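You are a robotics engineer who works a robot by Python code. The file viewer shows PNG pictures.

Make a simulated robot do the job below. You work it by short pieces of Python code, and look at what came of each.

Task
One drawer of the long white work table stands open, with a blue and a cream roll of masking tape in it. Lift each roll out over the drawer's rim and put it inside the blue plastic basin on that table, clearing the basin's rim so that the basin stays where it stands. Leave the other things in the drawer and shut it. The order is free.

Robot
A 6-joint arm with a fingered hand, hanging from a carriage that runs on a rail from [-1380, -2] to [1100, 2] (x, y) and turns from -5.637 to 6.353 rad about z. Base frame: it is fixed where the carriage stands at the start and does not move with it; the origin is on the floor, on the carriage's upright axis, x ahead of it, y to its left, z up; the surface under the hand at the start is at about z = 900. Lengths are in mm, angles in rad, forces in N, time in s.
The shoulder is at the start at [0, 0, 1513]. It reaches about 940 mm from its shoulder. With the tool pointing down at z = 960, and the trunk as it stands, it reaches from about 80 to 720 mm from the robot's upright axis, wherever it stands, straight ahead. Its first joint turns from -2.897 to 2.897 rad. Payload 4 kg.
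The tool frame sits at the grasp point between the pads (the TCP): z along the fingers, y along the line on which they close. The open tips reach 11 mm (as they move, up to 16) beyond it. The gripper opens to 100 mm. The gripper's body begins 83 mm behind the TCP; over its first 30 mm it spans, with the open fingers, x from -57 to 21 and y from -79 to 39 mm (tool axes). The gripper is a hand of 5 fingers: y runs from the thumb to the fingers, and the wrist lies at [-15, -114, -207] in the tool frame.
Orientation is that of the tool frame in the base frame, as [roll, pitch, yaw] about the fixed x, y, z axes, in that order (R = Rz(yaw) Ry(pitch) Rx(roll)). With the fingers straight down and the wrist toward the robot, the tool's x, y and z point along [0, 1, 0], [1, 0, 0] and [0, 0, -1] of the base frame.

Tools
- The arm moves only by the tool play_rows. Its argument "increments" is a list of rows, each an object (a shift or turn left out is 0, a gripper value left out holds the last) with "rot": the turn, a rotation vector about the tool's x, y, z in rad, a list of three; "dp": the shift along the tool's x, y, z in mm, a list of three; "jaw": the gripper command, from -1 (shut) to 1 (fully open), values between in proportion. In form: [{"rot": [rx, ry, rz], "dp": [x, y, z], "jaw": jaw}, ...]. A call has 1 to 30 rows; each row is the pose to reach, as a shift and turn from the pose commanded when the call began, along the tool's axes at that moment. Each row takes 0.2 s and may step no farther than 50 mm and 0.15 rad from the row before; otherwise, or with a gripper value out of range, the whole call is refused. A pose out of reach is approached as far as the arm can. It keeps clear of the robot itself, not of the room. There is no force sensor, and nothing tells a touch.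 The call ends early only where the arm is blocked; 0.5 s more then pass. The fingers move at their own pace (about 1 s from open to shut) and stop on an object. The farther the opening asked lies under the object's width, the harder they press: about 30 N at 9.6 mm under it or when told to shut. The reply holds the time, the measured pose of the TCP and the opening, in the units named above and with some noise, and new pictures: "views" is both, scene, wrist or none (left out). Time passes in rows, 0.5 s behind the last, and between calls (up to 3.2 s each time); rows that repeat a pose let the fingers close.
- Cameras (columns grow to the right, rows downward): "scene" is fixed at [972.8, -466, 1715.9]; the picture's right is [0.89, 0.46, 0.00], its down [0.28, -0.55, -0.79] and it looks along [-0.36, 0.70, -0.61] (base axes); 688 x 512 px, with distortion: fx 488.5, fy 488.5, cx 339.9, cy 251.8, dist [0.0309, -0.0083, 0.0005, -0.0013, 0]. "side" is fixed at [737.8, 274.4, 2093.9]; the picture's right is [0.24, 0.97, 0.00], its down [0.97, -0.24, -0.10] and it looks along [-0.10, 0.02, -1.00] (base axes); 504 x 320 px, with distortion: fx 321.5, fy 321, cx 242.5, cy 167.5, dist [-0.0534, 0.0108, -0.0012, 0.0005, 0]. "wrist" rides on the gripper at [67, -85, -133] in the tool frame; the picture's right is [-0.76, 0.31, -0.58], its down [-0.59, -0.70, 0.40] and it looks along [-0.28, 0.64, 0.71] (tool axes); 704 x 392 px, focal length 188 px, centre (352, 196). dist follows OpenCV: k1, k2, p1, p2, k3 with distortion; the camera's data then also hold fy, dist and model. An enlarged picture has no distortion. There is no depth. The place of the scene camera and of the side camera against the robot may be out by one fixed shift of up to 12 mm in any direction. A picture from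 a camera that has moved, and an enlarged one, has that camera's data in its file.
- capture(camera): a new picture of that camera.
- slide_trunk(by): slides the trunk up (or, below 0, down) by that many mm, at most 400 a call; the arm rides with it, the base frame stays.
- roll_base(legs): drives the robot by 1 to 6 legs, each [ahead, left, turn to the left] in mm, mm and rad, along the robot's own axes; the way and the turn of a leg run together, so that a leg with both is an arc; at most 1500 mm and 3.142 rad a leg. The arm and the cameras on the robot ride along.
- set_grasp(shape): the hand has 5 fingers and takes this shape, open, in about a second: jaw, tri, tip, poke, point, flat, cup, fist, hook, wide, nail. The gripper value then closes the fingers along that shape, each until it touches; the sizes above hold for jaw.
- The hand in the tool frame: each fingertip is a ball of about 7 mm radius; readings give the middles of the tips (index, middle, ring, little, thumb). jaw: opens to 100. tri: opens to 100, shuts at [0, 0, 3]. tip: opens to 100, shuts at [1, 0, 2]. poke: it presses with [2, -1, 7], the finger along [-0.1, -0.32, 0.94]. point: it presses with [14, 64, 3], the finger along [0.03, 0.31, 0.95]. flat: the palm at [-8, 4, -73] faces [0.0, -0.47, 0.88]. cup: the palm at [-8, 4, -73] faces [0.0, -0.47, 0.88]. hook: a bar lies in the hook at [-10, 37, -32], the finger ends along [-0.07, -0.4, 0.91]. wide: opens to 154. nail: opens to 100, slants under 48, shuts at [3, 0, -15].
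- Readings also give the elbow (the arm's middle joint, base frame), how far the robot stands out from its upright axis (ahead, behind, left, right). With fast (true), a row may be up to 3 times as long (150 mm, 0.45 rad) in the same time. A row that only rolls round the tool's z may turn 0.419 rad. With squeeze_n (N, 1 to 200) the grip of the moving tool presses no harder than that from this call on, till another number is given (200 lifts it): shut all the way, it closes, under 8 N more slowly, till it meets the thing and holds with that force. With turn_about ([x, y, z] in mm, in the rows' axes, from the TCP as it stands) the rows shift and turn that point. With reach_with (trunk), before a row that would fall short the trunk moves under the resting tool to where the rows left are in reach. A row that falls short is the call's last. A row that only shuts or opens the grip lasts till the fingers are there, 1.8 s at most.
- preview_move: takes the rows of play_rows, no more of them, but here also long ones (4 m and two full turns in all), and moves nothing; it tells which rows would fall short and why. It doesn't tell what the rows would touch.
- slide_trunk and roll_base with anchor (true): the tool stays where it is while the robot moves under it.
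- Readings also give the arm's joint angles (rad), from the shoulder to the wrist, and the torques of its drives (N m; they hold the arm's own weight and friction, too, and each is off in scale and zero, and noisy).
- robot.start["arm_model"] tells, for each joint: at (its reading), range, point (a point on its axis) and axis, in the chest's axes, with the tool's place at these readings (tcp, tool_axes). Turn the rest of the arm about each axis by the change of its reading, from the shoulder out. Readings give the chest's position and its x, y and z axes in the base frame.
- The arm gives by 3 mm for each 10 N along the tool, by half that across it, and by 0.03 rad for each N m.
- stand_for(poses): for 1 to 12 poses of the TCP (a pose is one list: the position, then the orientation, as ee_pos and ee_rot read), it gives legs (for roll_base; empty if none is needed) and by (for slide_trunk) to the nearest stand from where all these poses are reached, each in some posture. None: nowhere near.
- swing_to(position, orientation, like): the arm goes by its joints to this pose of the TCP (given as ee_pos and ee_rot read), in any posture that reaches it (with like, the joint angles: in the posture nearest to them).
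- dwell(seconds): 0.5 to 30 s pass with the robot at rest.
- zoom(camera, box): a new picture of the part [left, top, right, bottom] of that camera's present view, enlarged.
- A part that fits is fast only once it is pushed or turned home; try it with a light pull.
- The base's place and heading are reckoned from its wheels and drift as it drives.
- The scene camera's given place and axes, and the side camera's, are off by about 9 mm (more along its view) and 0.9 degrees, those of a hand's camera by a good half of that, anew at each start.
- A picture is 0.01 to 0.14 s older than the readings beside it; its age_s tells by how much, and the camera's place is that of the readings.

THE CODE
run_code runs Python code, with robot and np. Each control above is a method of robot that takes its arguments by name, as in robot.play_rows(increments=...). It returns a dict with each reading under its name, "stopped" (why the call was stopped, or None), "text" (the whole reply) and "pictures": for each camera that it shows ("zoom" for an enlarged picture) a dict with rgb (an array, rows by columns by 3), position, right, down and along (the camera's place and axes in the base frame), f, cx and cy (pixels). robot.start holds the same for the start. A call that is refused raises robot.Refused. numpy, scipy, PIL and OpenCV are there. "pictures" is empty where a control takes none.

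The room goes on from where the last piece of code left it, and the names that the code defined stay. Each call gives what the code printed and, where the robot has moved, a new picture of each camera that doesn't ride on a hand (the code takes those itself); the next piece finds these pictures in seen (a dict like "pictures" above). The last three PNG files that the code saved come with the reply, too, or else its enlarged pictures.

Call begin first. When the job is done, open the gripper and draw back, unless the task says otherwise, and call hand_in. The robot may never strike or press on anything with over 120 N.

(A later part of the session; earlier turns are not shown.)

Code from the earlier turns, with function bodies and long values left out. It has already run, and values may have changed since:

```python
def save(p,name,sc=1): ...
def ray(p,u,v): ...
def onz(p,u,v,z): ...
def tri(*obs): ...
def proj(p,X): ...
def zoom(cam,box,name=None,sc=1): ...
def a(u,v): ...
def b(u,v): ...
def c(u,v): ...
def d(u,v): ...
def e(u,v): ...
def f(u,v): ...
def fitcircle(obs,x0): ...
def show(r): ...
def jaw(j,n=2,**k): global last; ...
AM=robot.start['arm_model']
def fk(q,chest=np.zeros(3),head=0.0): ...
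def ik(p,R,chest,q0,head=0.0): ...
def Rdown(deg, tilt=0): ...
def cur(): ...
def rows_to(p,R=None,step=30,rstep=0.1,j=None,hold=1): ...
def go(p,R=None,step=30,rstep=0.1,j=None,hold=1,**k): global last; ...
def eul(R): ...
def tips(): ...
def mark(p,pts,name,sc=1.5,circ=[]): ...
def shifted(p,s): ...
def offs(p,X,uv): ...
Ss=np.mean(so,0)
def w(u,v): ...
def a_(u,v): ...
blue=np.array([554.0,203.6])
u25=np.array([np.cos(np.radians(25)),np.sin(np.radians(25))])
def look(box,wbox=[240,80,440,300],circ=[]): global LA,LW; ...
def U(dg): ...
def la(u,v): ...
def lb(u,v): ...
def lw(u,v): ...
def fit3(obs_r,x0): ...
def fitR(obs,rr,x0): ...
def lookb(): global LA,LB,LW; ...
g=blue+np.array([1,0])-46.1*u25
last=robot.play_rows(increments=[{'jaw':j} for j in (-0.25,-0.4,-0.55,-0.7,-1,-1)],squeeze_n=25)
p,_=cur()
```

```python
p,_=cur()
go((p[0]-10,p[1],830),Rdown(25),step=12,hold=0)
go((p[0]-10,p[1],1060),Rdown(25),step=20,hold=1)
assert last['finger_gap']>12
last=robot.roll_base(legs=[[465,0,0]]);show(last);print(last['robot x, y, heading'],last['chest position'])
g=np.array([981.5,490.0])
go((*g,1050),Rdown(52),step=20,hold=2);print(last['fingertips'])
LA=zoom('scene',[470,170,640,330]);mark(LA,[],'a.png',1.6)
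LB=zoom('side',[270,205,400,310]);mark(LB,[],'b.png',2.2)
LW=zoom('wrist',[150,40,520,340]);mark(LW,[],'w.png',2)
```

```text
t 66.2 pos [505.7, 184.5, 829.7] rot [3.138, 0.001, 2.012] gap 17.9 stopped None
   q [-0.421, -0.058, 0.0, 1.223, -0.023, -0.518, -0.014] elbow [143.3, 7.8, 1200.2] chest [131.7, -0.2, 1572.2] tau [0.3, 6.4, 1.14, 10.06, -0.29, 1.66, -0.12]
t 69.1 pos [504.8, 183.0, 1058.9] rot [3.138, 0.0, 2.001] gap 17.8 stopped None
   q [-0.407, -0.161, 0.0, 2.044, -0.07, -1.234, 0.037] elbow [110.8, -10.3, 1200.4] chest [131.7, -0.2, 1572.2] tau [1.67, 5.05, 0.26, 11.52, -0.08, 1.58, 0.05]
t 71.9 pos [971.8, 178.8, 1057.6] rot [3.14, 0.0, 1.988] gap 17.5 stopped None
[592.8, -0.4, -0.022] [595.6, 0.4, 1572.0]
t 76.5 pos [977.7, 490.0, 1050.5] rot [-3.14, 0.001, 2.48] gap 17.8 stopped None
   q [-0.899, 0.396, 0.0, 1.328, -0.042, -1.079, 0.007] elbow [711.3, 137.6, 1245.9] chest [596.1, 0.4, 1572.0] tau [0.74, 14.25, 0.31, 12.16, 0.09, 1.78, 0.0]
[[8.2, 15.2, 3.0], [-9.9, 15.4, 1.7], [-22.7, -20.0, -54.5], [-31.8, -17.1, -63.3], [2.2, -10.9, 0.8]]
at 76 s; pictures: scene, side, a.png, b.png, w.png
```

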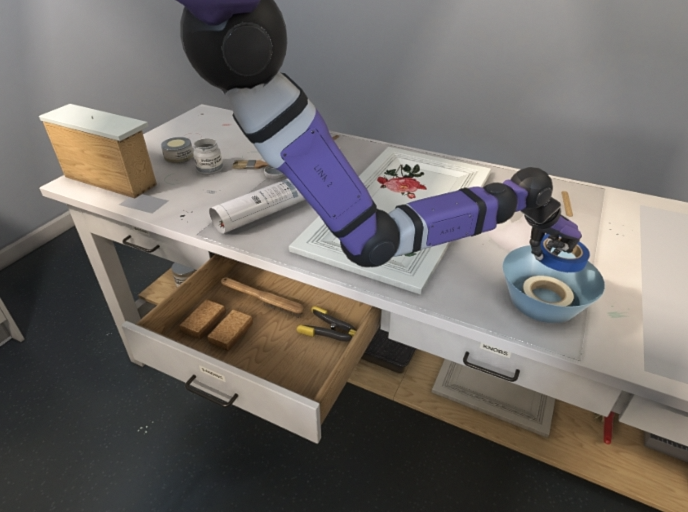

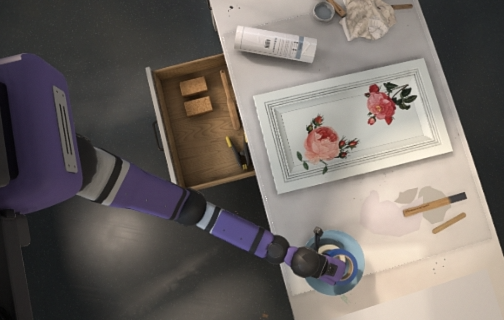

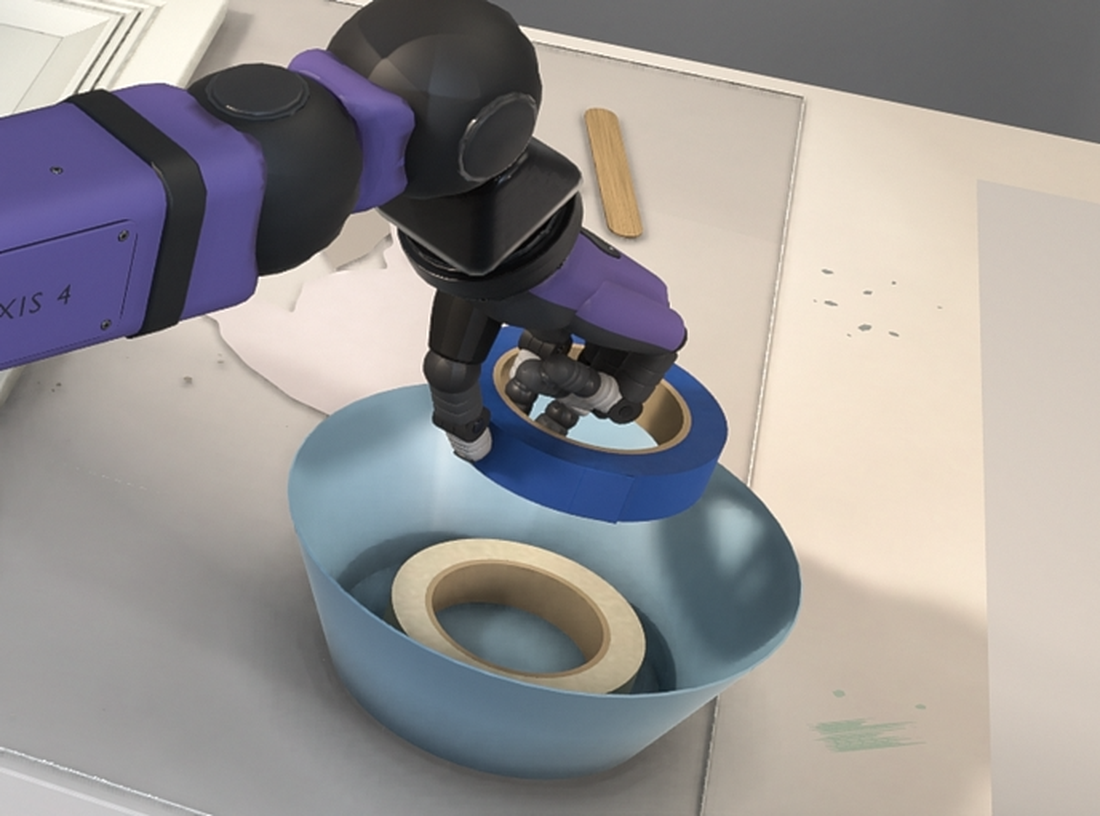

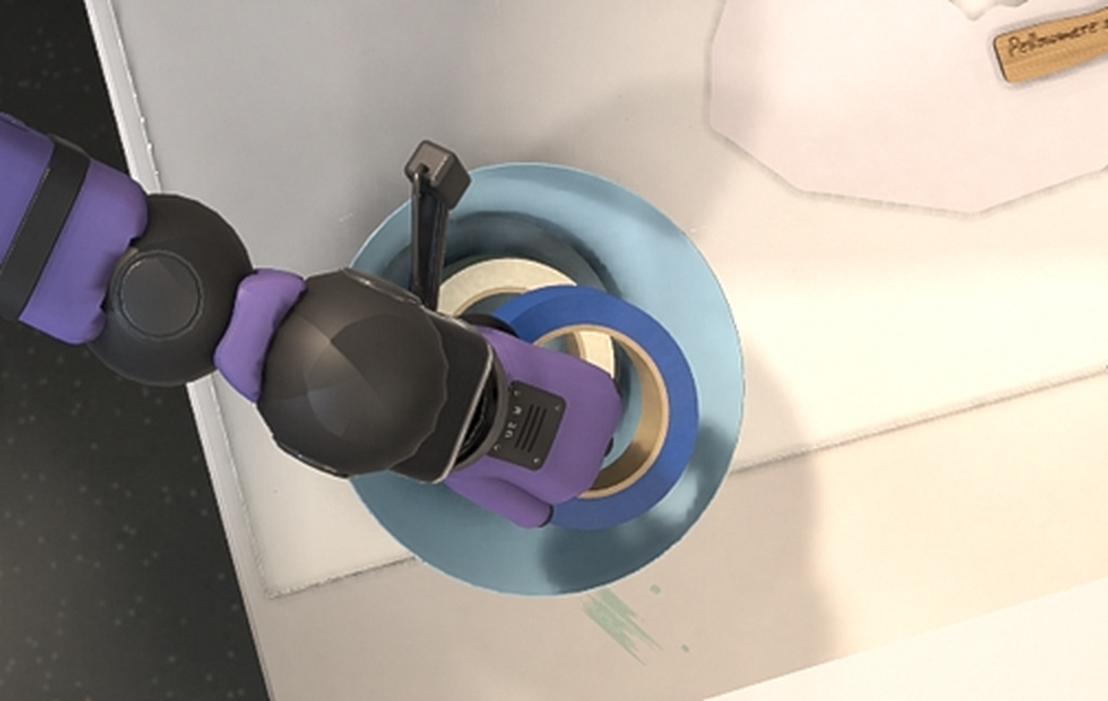

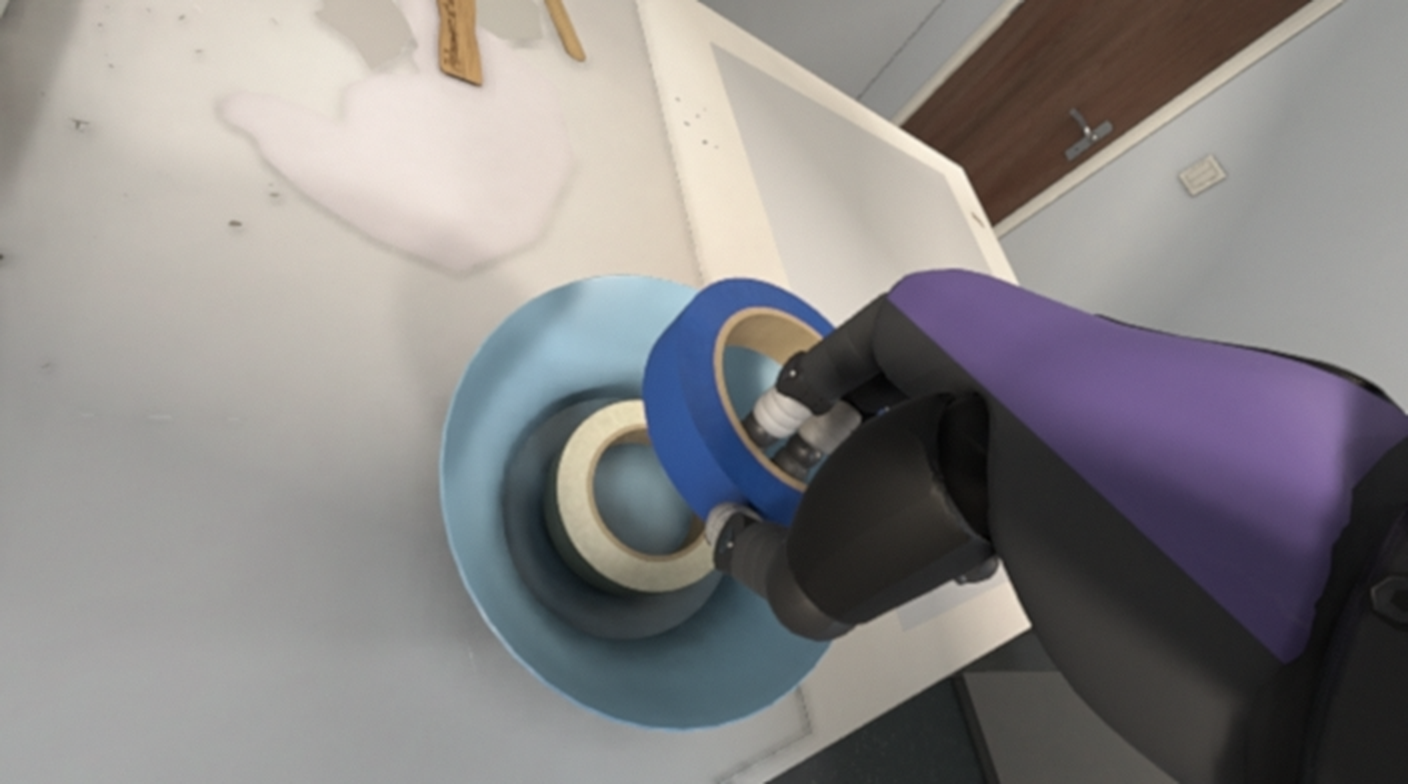

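```python
LA0=LA
ob=[(o,55.7) for o in [la(728,428),la(700,382),la(630,475),la(550,458),la(700,465),la(510,326),lb(698,408),lb(590,295),lb(665,328),lb(595,529),lb(665,497)]]+[(o,37.3) for o in [la(683,415),la(620,446),la(550,429),la(501,375),lb(664,408),lb(590,331),lb(605,489)]]
print('blue fixed',fit3(ob,[1015,520,1060,0,0]))
ob=[la(392,590),la(480,539),la(645,645),la(580,565),la(610,690),la(410,637),lb(510,259),lb(450,283),lb(565,278)]
print('cream fixed',fitR(ob,55.7,[1015,520,930]))
print('cream wrist',fitR([lw(558,490),lw(635,400),lw(585,424),lw(590,565),lw(660,592),lw(710,573)],55.7,[1005,520,930]))
print('blue wrist',fit3([(o,55.7) for o in [lw(677,350),lw(742,279),lw(805,303),lw(697,430),lw(745,495),lw(695,298)]]+[(o,37.3) for o in [lw(722,365),lw(762,315),lw(803,327),lw(755,447),lw(797,480)]],[1002,532,1065,0,0]))
print('rim wrist',fitR([lw(441,465),lw(620,275),lw(500,322),lw(480,605),lw(680,729),lw(580,700),lw(800,682)],109.4,[1002,532,985]))
print(cur()[0])
```

```text
blue fixed (array([1019.94,  523.01, 1059.04,    0.02,    0.03]), np.float64(3.165556724517465))
cream fixed (array([1020.78,  519.77,  932.68]), np.float64(4.191711296882204))
cream wrist (array([1006.6 ,  522.62,  934.24]), np.float64(0.7105837267595092))
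blue wrist (array([1008.65,  525.45, 1057.61,    0.03,    0.04]), np.float64(1.303357026744699))
rim wrist (array([1004.52,  520.93,  986.62]), np.float64(0.6849325000415121))
[ 977.7  490.  1050.5]
at 76 s; pictures: none, as the robot has not moved
```

```python
g=np.array([977.5,488.5])
go((*g,965),Rdown(52),step=12,hold=1)
go((*g,948),Rdown(52),step=4,hold=2);print(last['fingertips'])
lookb()
```

```text
t 78.5 pos [978.4, 487.8, 965.1] rot [-3.14, 0.001, 2.48] gap 16.3 stopped None
   q [-0.895, 0.415, 0.0, 1.038, -0.033, -0.81, -0.01] elbow [715.4, 141.5, 1249.4] chest [596.1, 0.4, 1572.0] tau [0.71, 14.41, 0.39, 12.09, 0.09, 1.53, 0.02]
t 80.4 pos [978.1, 490.0, 947.6] rot [3.137, -0.006, 2.481] gap 16.3 stopped None
   q [-0.894, 0.436, 0.0, 0.951, -0.038, -0.738, -0.002] elbow [717.6, 145.6, 1253.3] chest [595.1, 0.8, 1573.1] tau [1.25, 14.61, -0.32, 10.95, -0.3, 1.45, -0.02]
[[8.2, 15.5, 4.1], [-10.3, 15.3, 2.8], [-22.7, -20.0, -54.5], [-31.8, -17.1, -63.3], [0.4, -10.9, 1.3]]
at 80 s; pictures: scene, side, a.png, b.png, w.png
```

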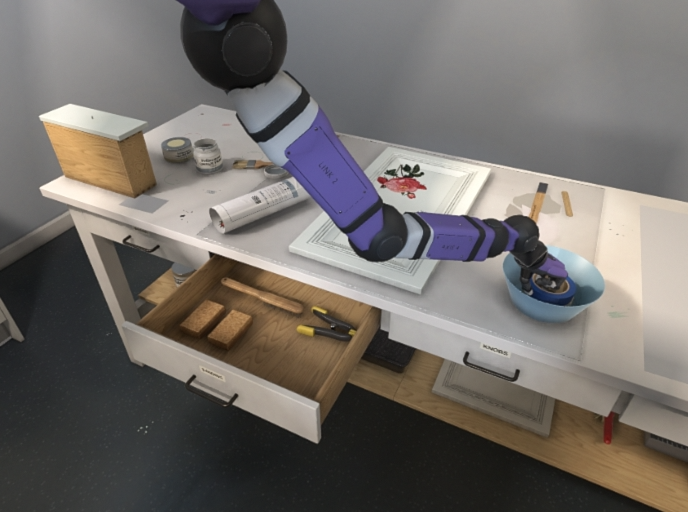

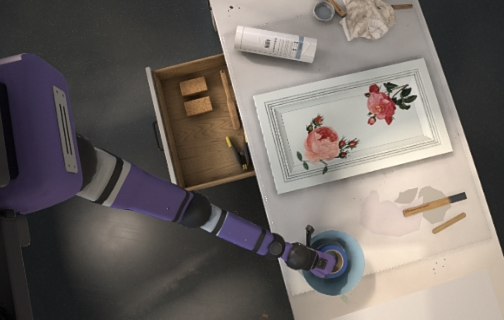

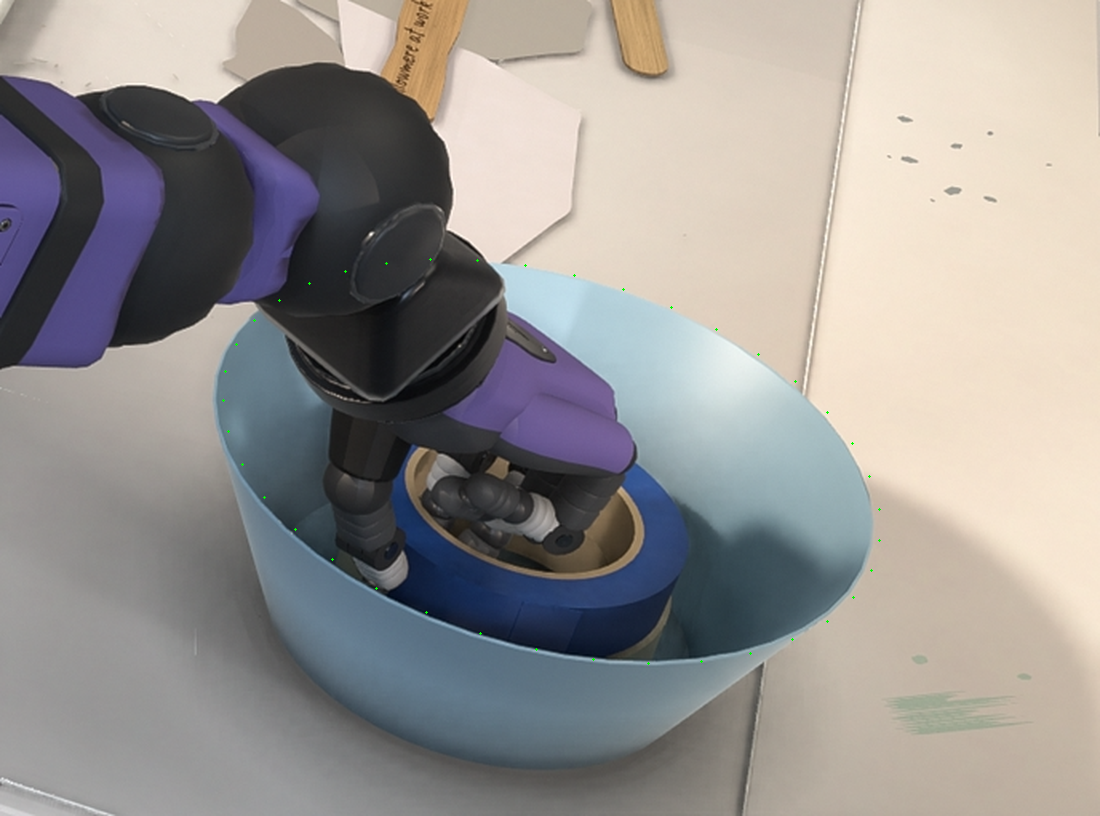

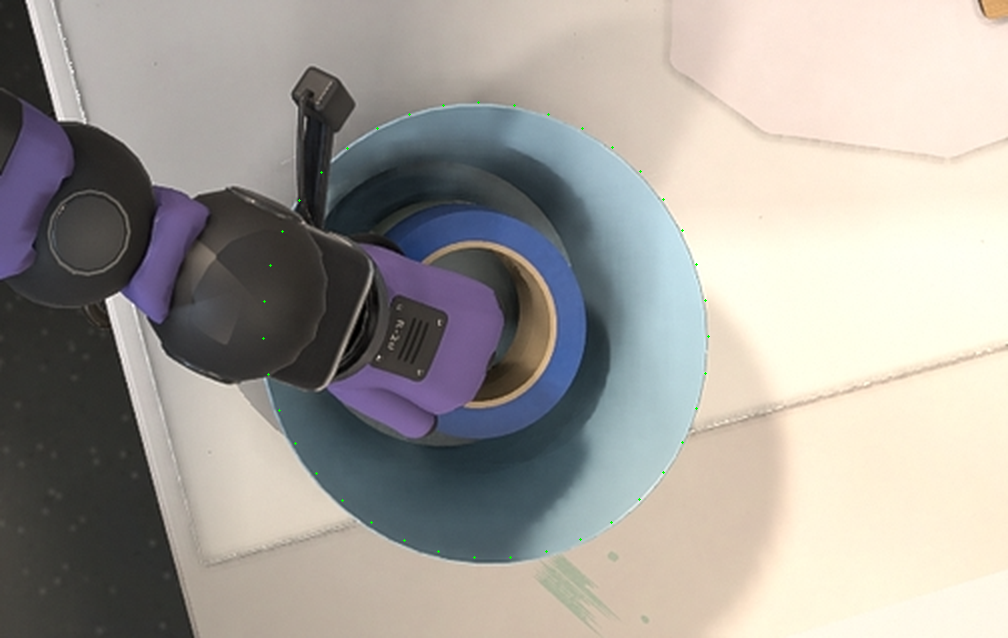

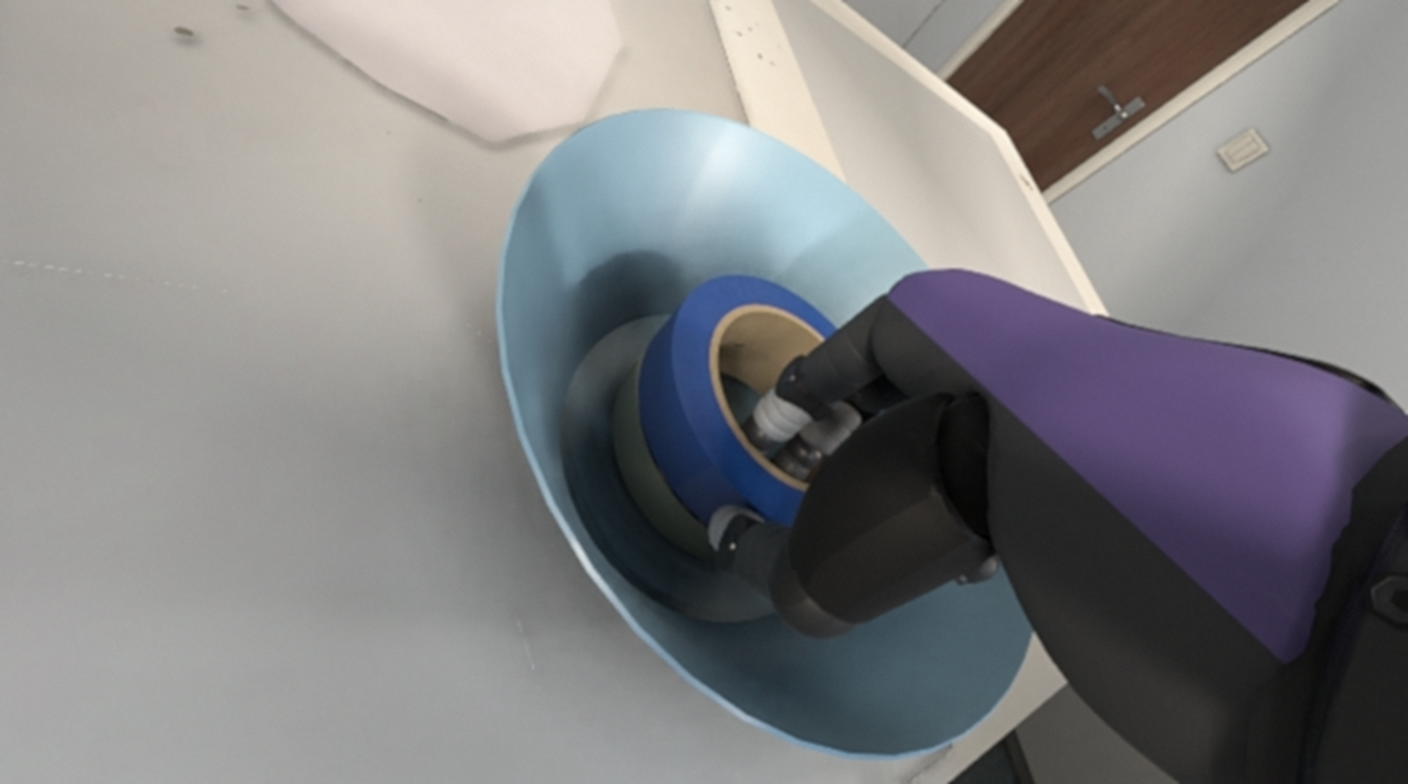

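```python
last=robot.play_rows(increments=[{'jaw':j} for j in (-0.6,-0.48,-0.38,-0.38)]);show(last);print(last['fingertips'])
go((*g,980),Rdown(52),step=8,hold=0)
go((*g,1070),Rdown(52),step=25,hold=1)
lookb()
```

```text
t 82.3 pos [978.1, 490.0, 947.8] rot [3.137, -0.006, 2.481] gap 32.2 stopped None
[[6.8, 21.8, 3.5], [-9.0, 23.7, 4.3], [-24.5, -17.1, -39.8], [-34.1, -14.6, -49.4], [-0.1, -22.9, 2.5]]
t 83.8 pos [978.2, 487.7, 979.6] rot [-3.141, 0.002, 2.477] gap 32.5 stopped None
   q [-0.897, 0.403, 0.0, 1.103, -0.031, -0.86, -0.007] elbow [709.8, 142.5, 1246.9] chest [595.0, 0.8, 1573.1] tau [-0.03, 13.46, 0.96, 10.01, 0.11, 1.4, 0.04]
t 84.9 pos [976.1, 488.7, 1071.8] rot [3.141, 0.002, 2.477] gap 32.5 stopped None
   q [-0.897, 0.389, 0.0, 1.401, -0.049, -1.143, 0.014] elbow [710.2, 138.2, 1242.8] chest [595.1, 0.9, 1573.1] tau [1.17, 13.4, 0.77, 10.87, -0.18, 1.17, 0.07]
at 85 s; pictures: scene, side, a.png, b.png, w.png
```

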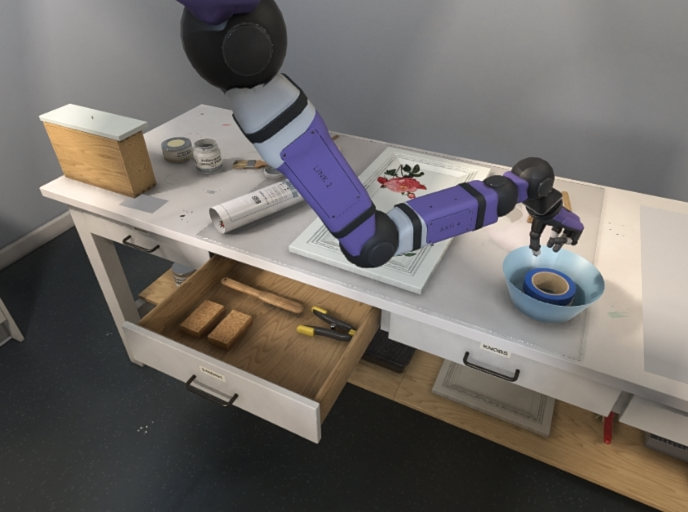

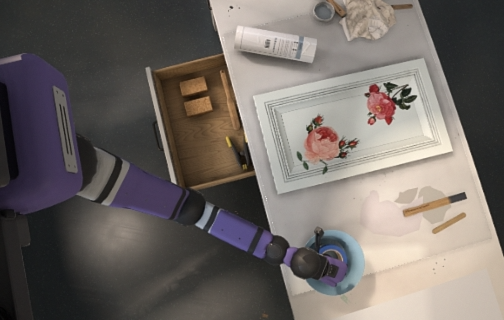

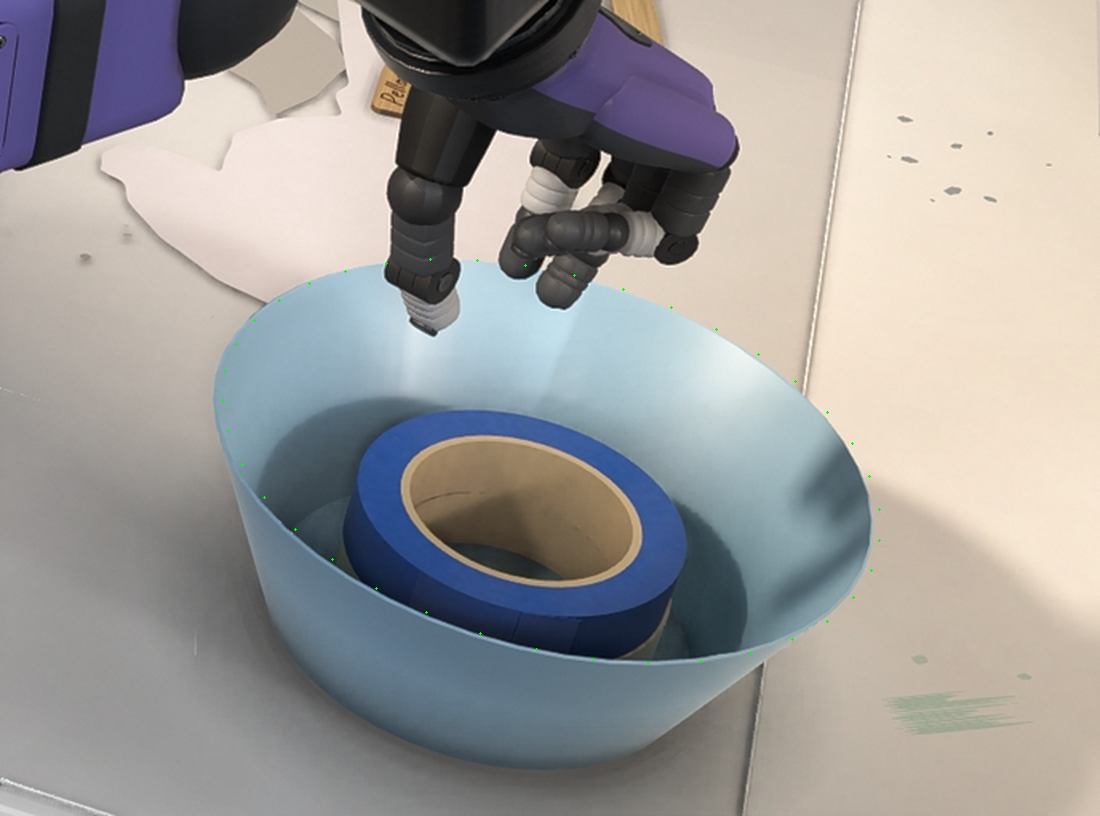

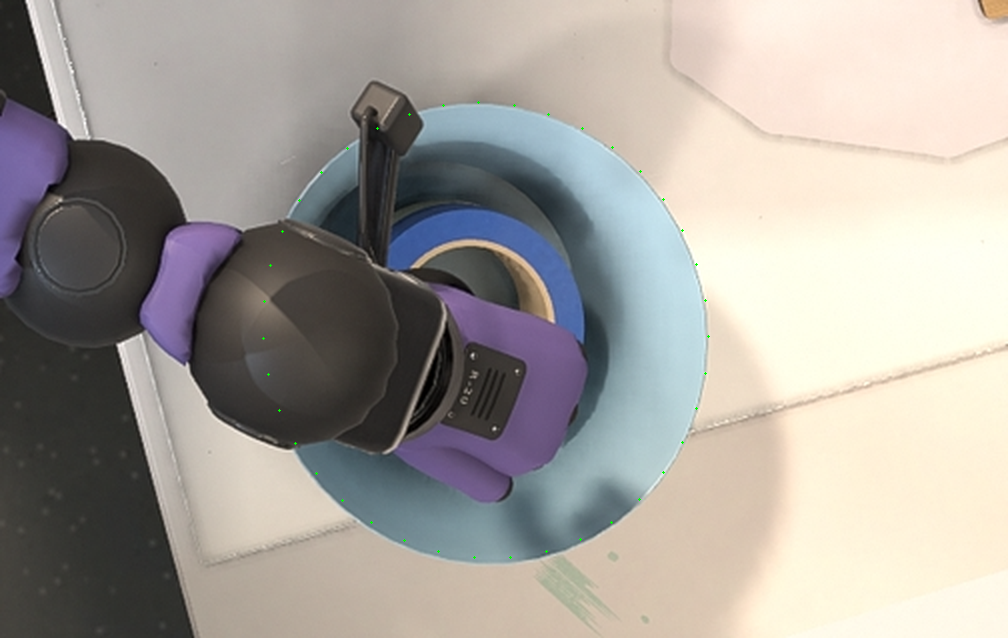

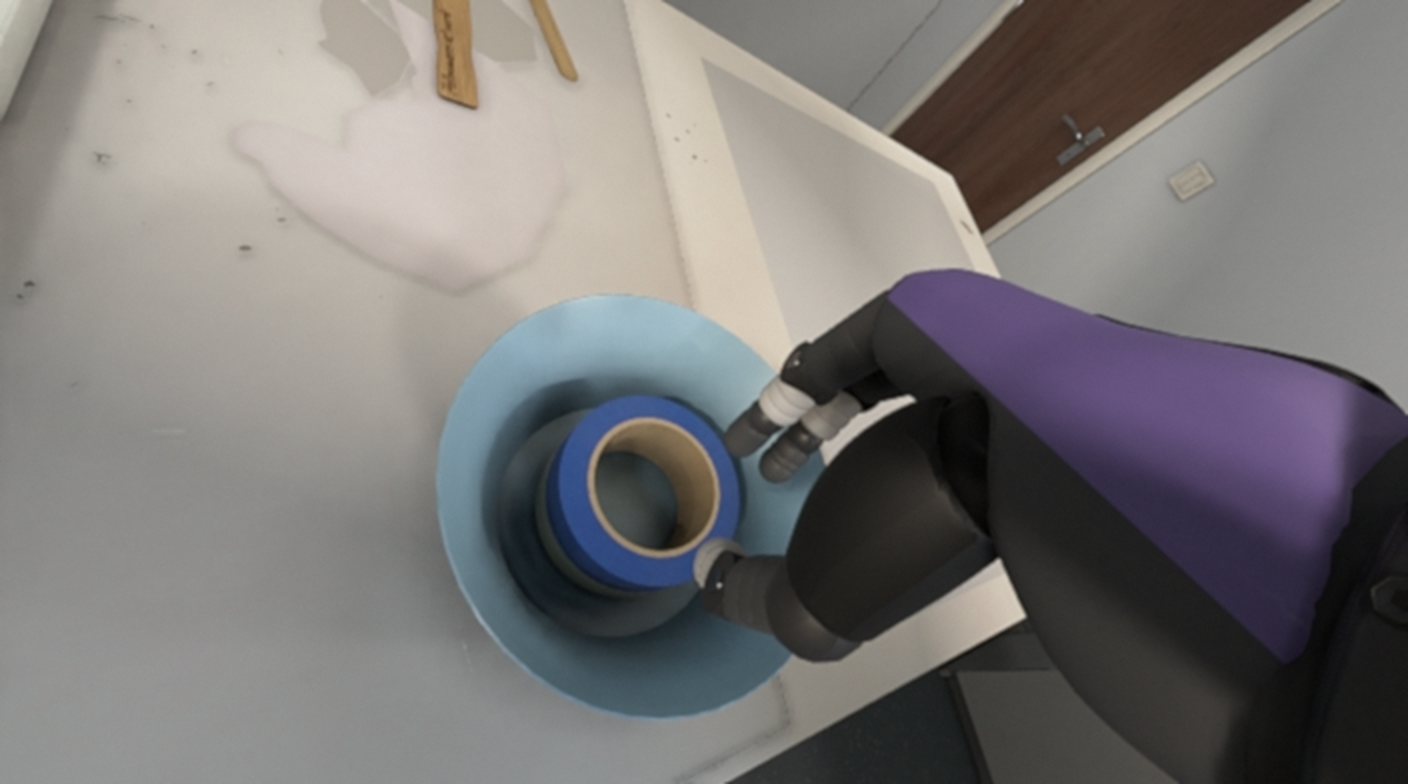

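```python
go((972,182,1070),Rdown(25),step=30,hold=1)
last=robot.roll_base(legs=[[-600,0,0]]);show(last);print(last['robot x, y, heading'],last['chest position'])
G=zoom('scene',[365,290,535,417],'a.png',1.7)
H=zoom('side',[240,190,320,280],'b.png',2.2)
I=zoom('side',[130,105,210,175],'c.png',2.2)
```

```text
t 87.6 pos [970.7, 184.2, 1068.9] rot [-3.141, -0.002, 2.007] gap 32.5 stopped None
   q [-0.398, -0.148, 0.0, 2.063, -0.133, -1.265, 0.077] elbow [579.3, -3.8, 1199.9] chest [595.1, 0.9, 1573.1] tau [0.46, 6.04, 0.7, 10.65, 0.09, 1.3, -0.09]
t 91.1 pos [388.8, 179.1, 1067.0] rot [3.142, 0.0, 1.999] gap 32.5 stopped None
[11.9, 1.3, -0.034] [11.0, -1.1, 1573.6]
at 91 s; pictures: scene, side, a.png, b.png, c.png
```

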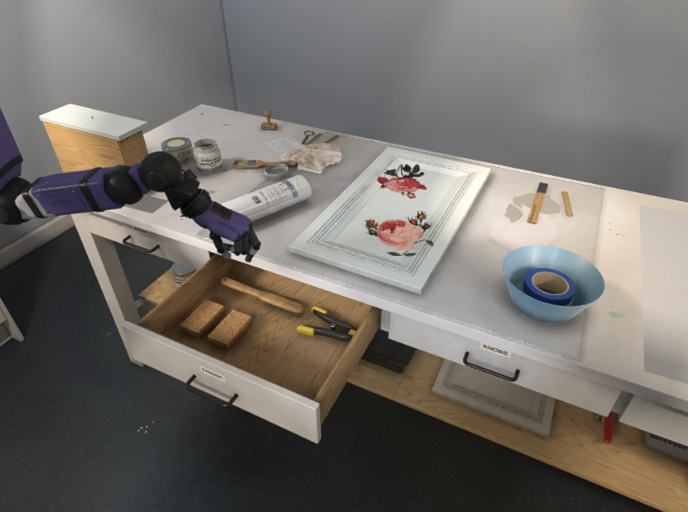

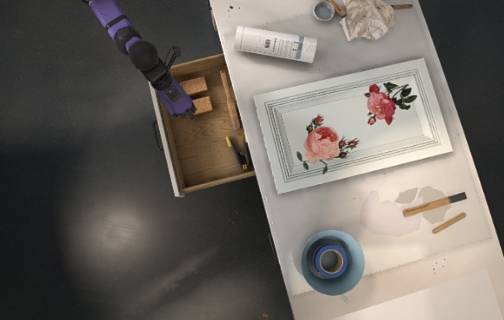

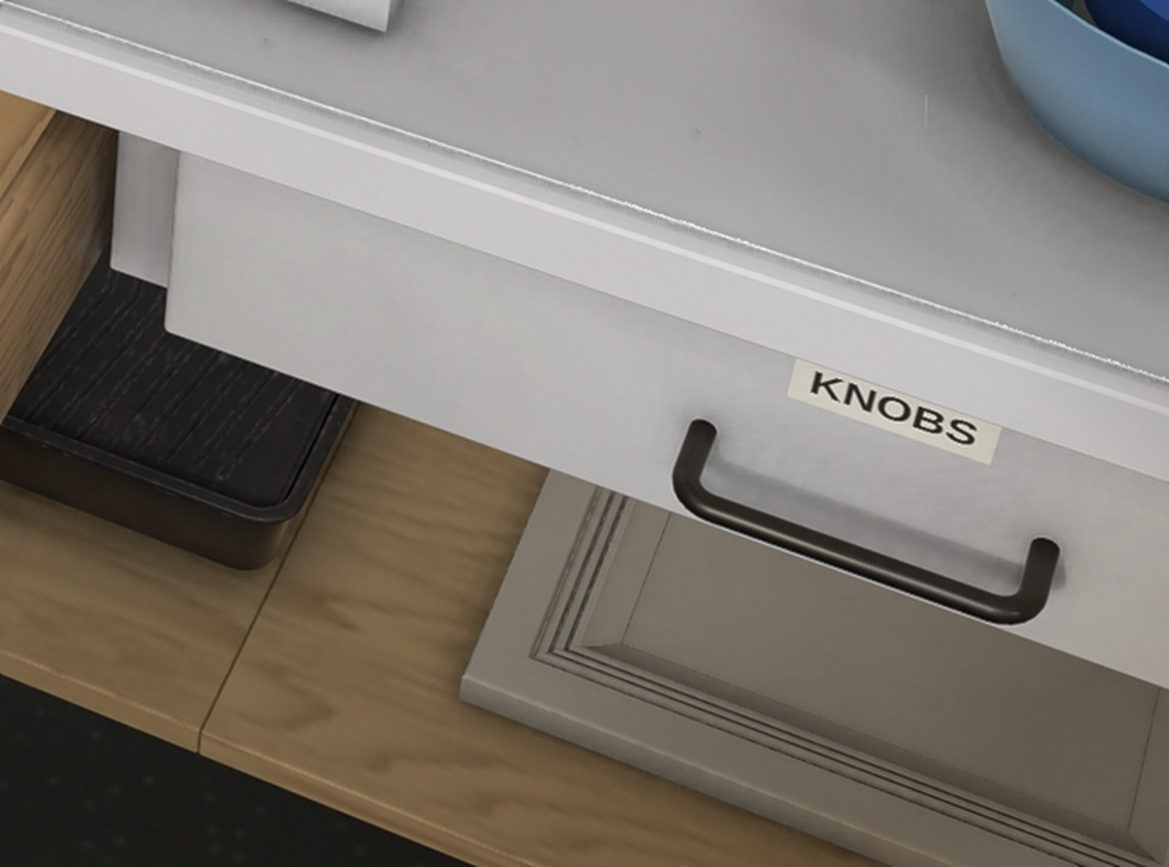

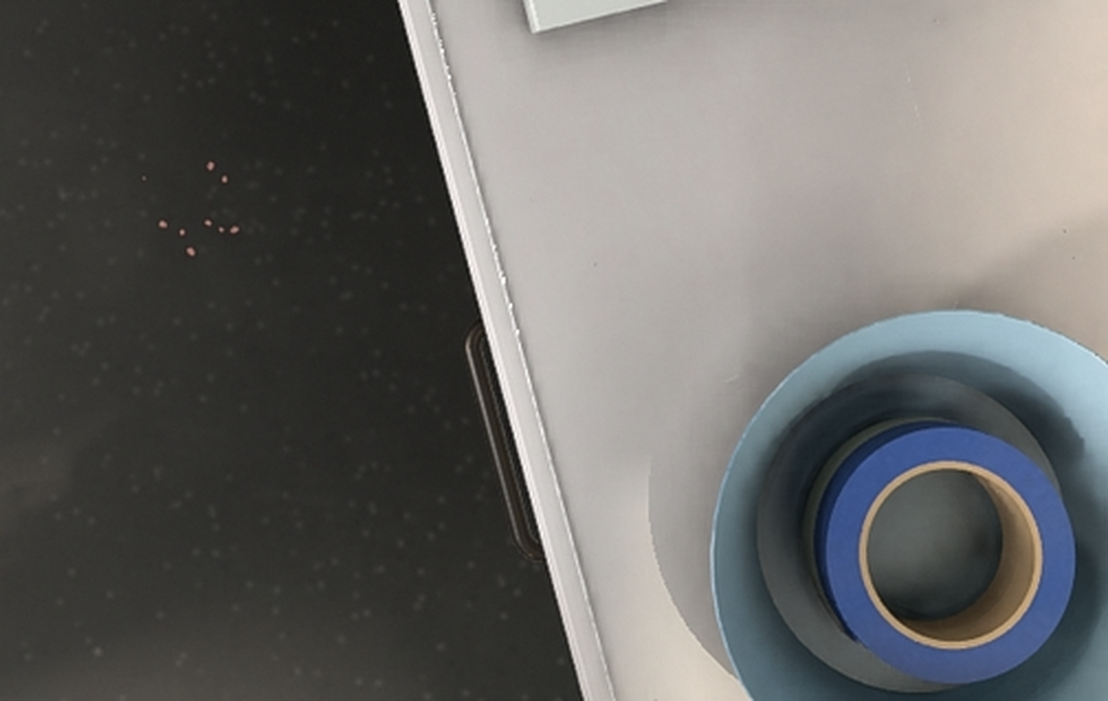

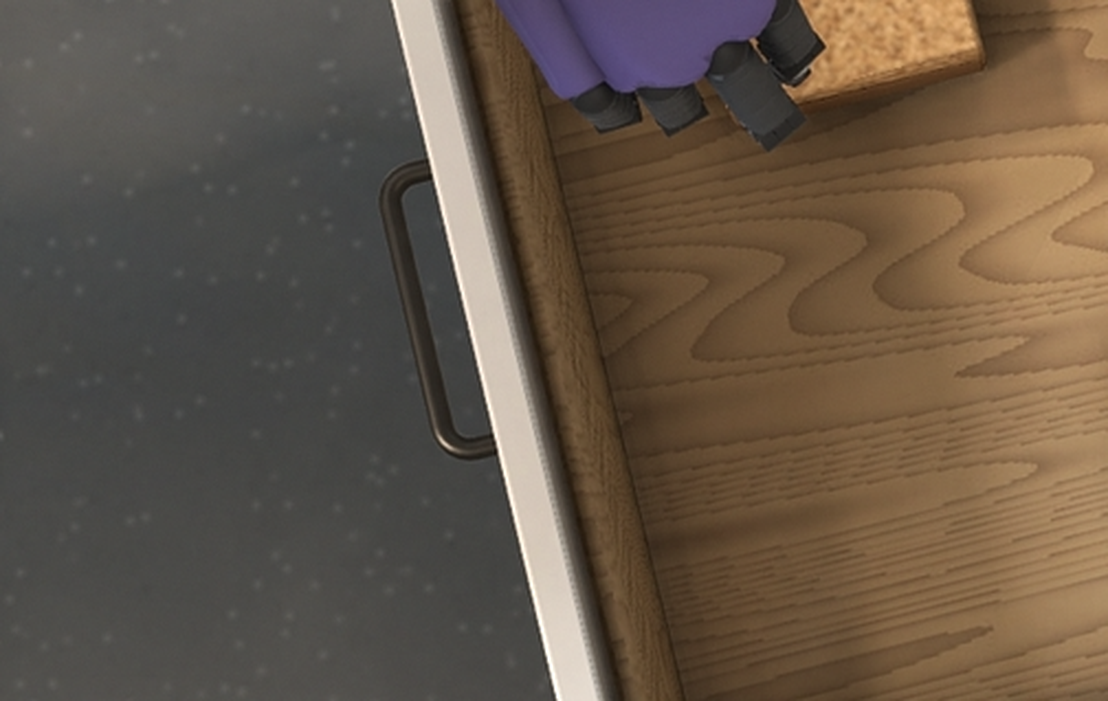

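```python
def gg(u,v): return (G,u/1.7-.5,v/1.7-.5)
def hh(u,v): return (H,u/2.2-.5,v/2.2-.5)
def ii(u,v): return (I,u/2.2-.5,v/2.2-.5)
print('nb L bend',tri(gg(692,497),hh(473,337)),'R bend',tri(gg(1022,607),hh(529,551)))
print('own L bend',tri(e(137,303),ii(394,183)),'R bend',tri(e(372,410),ii(452,443)))
for z in (790,):
    print('own bar',onz(*e(250,358),z=z),'feet',onz(*e(176,237),z=z),onz(*e(432,352),z=z))
    print('nb bar',onz(*gg(860,558),z=z),'feet',onz(*gg(702,431),z=z),onz(*gg(1044,549),z=z))
pc=onz(*e(912,443),z=864);print(pc)
for z in (725,730,735,740): print(z,'own bottom corner',onz(*e(925,645),z=z),'nb',onz(*gg(166,330),z=z))
print('chest axes',last['chest axes'])
best=[]
rg=np.array(AM['range'])
for hd in (50,65,80,90):
  for tl in (-20,-30,-40):
    for bx in (-100,0,100):
      for cz in (1380,1480,1570):
        ch=np.array([bx,0,cz]);q=[0,0,0,1.3,-0.8,-0.8,0.5];m=9;ok=True;qs=[]
        for y in (-60,60,200,330):
            q,er=ik(np.array([385,y,770]),Rdown(hd,tl),ch,q)
            if er>1: ok=False;break
            mm=np.minimum(q-rg[:,0],rg[:,1]-q);mm[2]=9;m=min(m,mm.min(),abs(abs(q[5])-1.571));qs.append(q)
        if ok: best.append((m,hd,tl,bx,cz,qs[0],qs[-1]))
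for hd in (50,65,80,90):
    for x in sorted([x for x in best if x[1]==hd],key=lambda x:-x[0])[:5]: print(round(x[0],2),*x[1:])
```

```text
nb L bend (array([894.92, 346.2 , 791.07]), [1.3, 1.3]) R bend (array([1006.52,  346.91,  795.46]), [0.8, 0.8])
own L bend (array([343.82,  -6.29, 784.56]), [3.3, 3.3]) R bend (array([456.5 ,  -6.33, 790.48]), [1.5, 1.5])
own bar [404.27  -8.13 790.  ] feet [343.9   22.24 790.  ] [462.12  24.4  790.  ]
nb bar [952.23 347.01 790.  ] feet [888.64 377.48 790.  ] [1007.67  379.69  790.  ]
[664.8   28.22 864.  ]
725 own bottom corner [659.83  37.9  725.  ] nb [680.98 390.91 725.  ]
730 own bottom corner [661.41  35.35 730.  ] nb [682.46 386.59 730.  ]
735 own bottom corner [662.98  32.81 735.  ] nb [683.93 382.27 735.  ]
740 own bottom corner [664.56  30.27 740.  ] nb [685.4  377.94 740.  ]
chest axes [[0.9995, -0.0329, 0.0], [0.0329, 0.9995, 0.0001], [0.0, -0.0001, 1.0]]
0.25 50 -20 0 1480 [ 0.84  0.4   0.    0.36 -1.21 -0.48 -0.94] [-0.51  0.09  0.    0.99 -0.31 -0.1  -0.17]
0.15 50 -20 -100 1380 [ 0.67  0.43  0.    0.76 -1.31 -0.52 -0.44] [-0.37  0.22  0.    1.15 -0.46 -0.4  -0.1 ]
0.03 65 -20 100 1480 [ 1.04  0.36  0.    0.36 -1.43 -0.8  -1.09] [-0.48 -0.07  0.    1.15 -0.54 -0.17 -0.29]
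at 91 s; pictures: none, as the robot has not moved
```

```python
last=robot.set_grasp(shape='fist');print(last['fingertips'],last['finger_gap'])
last=robot.play_rows(increments=[{'jaw':-0.4}]*2);print(last['fingertips'],last['finger_gap'])
p,R=cur()
LA=shifted(zoom('scene',[170,175,290,285]),Ss)
grid=[p+R@np.array([x,y,z]) for x in (-43,) for y in (0,20,40) for z in (0,-20,-40,-60,-80,-100)]
mark(LA,grid,'a.png',1.6)
best=[]
for hd in (30,45,60,75,90):
  for tl in (0,-10):
    for bx in (-100,0,100,170):
      for cz in (1350,1420,1490):
        ch=np.array([bx,0,cz]);q=[0.5,0.1,0,1.0,-0.8,-0.6,-0.5];m=9;ok=True;qs=[]
        for y in (-80,60,200,325):
            q,er=ik(np.array([385,y,748]),Rdown(hd,tl),ch,q)
            if er>1: ok=False;break
            mm=np.minimum(q-rg[:,0],rg[:,1]-q);mm[2]=9;m=min(m,mm.min(),abs(abs(q[5])-1.571));qs.append(q)
        if ok: best.append((m,hd,tl,bx,cz,qs[0],qs[-1]))
for hd in (30,45,60,75,90):
    for x in sorted([x for x in best if x[1]==hd],key=lambda x:-x[0])[:4]: print(round(x[0],2),*x[1:])
```

```text
[[3.8, -14.8, -41.0], [-9.1, -18.1, -37.5], [-22.7, -21.7, -44.4], [-35.2, -18.3, -47.7], [21.4, 20.8, -18.5]] 0.0
[[4.1, -16.3, -44.5], [-9.9, -18.8, -44.5], [-22.9, -21.9, -51.2], [-33.7, -19.7, -55.6], [21.9, 17.8, -17.6]] 0.0
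0.69 30 0 0 1490 [ 0.64  0.08  0.    1.03 -0.77 -0.66 -0.54] [-0.74  0.21  0.    0.9   0.15 -0.47  0.11]
0.68 30 0 -100 1420 [ 0.5   0.26  0.    1.04 -0.78 -0.76 -0.31] [-0.58  0.36  0.    0.92  0.04 -0.63  0.02]
0.59 30 -10 -100 1420 [ 0.58  0.25  0.    0.98 -0.88 -0.56 -0.37] [-0.59  0.27  0.    0.97  0.05 -0.42  0.02]
0.55 30 -10 0 1490 [ 0.76  0.11  0.    0.89 -0.91 -0.48 -0.63] [-0.77  0.15  0.    0.9   0.19 -0.24  0.13]
0.55 45 0 0 1490 [ 0.67  0.21  0.    0.84 -0.92 -0.72 -0.72] [-0.62  0.22  0.    0.89 -0.11 -0.46 -0.09]
0.52 45 0 -100 1420 [ 0.53  0.41  0.    0.81 -0.95 -0.77 -0.49] [-0.48  0.4   0.    0.86 -0.23 -0.62 -0.12]
0.43 45 -10 0 1490 [ 0.78  0.3   0.    0.57 -1.03 -0.55 -0.85] [-0.59  0.16  0.    0.89 -0.14 -0.23 -0.1 ]
0.43 45 -10 -100 1420 [ 0.62  0.45  0.    0.64 -1.04 -0.58 -0.59] [-0.44  0.31  0.    0.91 -0.27 -0.42 -0.13]
0.48 60 0 0 1490 [ 0.67  0.36  0.    0.58 -0.98 -0.77 -0.94] [-0.5   0.28  0.    0.78 -0.36 -0.47 -0.28]
0.41 60 0 -100 1420 [ 0.54  0.6   0.    0.44 -0.99 -0.77 -0.78] [-0.39  0.5   0.    0.68 -0.46 -0.59 -0.28]
0.24 60 0 100 1490 [ 0.9   0.1   0.    0.95 -1.22 -0.93 -0.89] [-0.68  0.01  0.    1.15 -0.26 -0.53 -0.17]
0.17 60 -10 100 1490 [ 1.01  0.23  0.    0.63 -1.29 -0.83 -1.03] [-0.62 -0.04  0.    1.12 -0.33 -0.29 -0.21]
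0.2 75 0 100 1490 [ 0.85  0.22  0.    0.78 -1.27 -1.02 -1.05] [-0.55  0.08  0.    1.05 -0.51 -0.57 -0.35]
0.19 75 -10 100 1490 [ 0.93  0.42  0.    0.3  -1.21 -0.91 -1.31] [-0.45  0.06  0.    0.98 -0.63 -0.36 -0.42]
0.13 75 0 -100 1350 [ 0.54  0.7   0.    0.49 -1.33 -0.93 -0.65] [-0.31  0.54  0.    0.84 -0.82 -0.81 -0.24]
0.1 75 -10 0 1420 [ 0.74  0.58  0.    0.32 -1.32 -0.84 -0.98] [-0.32  0.24  0.    1.   -0.79 -0.54 -0.33]
0.21 90 0 100 1490 [ 0.78  0.32  0.    0.6  -1.25 -1.11 -1.25] [-0.47  0.19  0.    0.89 -0.72 -0.61 -0.54]
0.08 90 0 0 1420 [ 0.62  0.56  0.    0.47 -1.34 -1.05 -1.  ] [-0.35  0.4   0.    0.82 -0.88 -0.75 -0.45]
0.0 90 0 170 1490 [ 0.96  0.16  0.    0.81 -1.47 -1.22 -1.18] [-0.59  0.01  0.    1.13 -0.67 -0.63 -0.45]
0.0 90 -10 170 1490 [ 1.02  0.35  0.    0.38 -1.35 -1.17 -1.41] [-0.46  0.01  0.    1.02 -0.81 -0.43 -0.53]
at 98 s; pictures: scene, side, a.png
```

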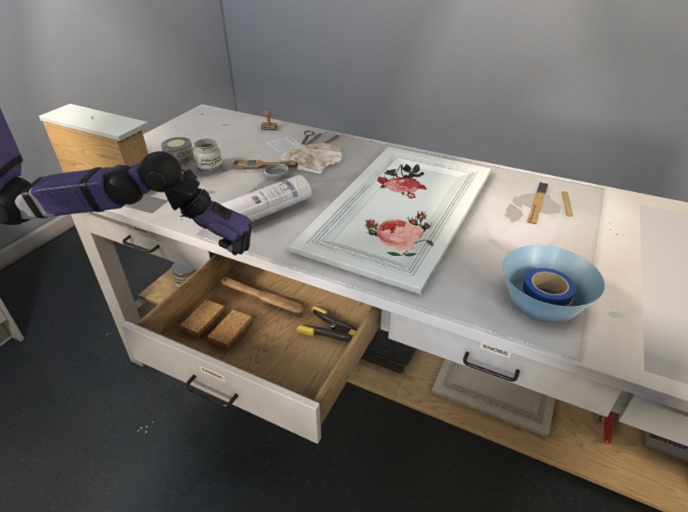

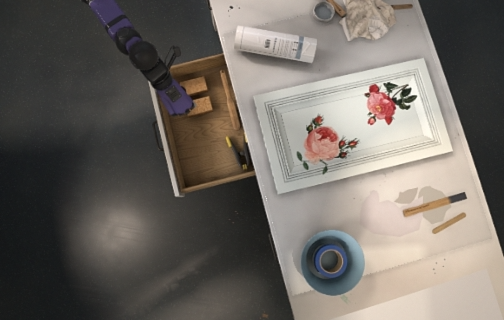

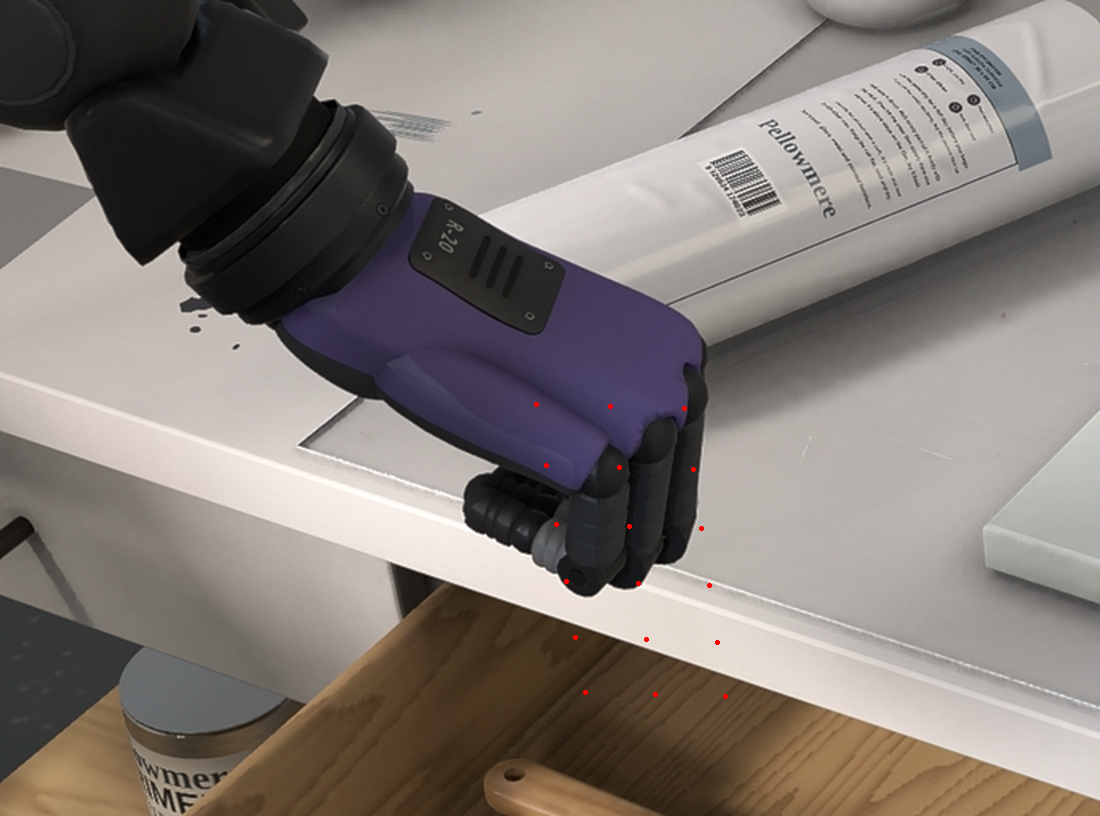

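```python
last=robot.slide_trunk(by=-100);show(last)
ch=np.array(last['chest position']);hdg=np.arctan2(last['chest axes'][0][1],last['chest axes'][0][0]);print(ch,hdg)
pv=robot.preview_move(increments=rows_to((380,-95,945),Rdown(5),step=25));print(pv['text'])
assert 'every row' in pv['text']
go((380,-95,945),Rdown(5),step=25)
q=last['joint angles']
for t in np.linspace(0,1,6):
    q,er=ik(np.array([380,-95+15*t,945-207*t]),Rdown(5+55*t),ch,q,-0.033);print(q,round(er,1))
pv=robot.preview_move(increments=rows_to((380,-80,738),Rdown(60),step=15,rstep=0.06));print(pv['text'])
```

```text
t 99.8 pos [387.6, 179.6, 968.8] rot [3.142, 0.002, 1.999] gap 0.0 stopped None
[  10.3    1.4 1474.2] -0.03290457769851167
every row is in reach
fingertips at the last pose, as now bent (base frame): [[364.0, -93.0, 988.0], [362.0, -107.0, 988.0], [360.0, -120.0, 994.0], [364.0, -131.0, 998.0], [395.0, -73.0, 961.0]]
t 102.9 pos [378.6, -96.4, 942.0] rot [-3.141, -0.007, 1.661] gap 0.0 stopped None
   q [0.677, -0.099, 0.0, 1.977, -1.234, -1.091, 0.51] elbow [7.5, 0.3, 1097.1] chest [10.3, 1.4, 1474.2] tau [-0.26, 5.09, 0.59, 9.81, 0.68, 1.16, -0.11]
[ 0.67 -0.1   0.    1.99 -1.23 -1.1   0.51] 0.0
[ 0.7  -0.07  0.    1.81 -1.23 -1.    0.27] 0.0
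[ 0.72 -0.02  0.    1.6  -1.24 -0.93  0.02] 0.0
[ 0.72  0.06  0.    1.36 -1.23 -0.89 -0.24] 0.0
[ 0.7   0.16  0.    1.08 -1.18 -0.86 -0.53] 0.0
[ 0.67  0.3   0.    0.7  -1.05 -0.82 -0.89] 0.0
every row is in reach
fingertips at the last pose, as now bent (base frame): [[370.0, -91.0, 784.0], [381.0, -101.0, 784.0], [391.0, -110.0, 790.0], [402.0, -113.0, 794.0], [372.0, -54.0, 757.0]]
at 103 s; pictures: scene, side
```

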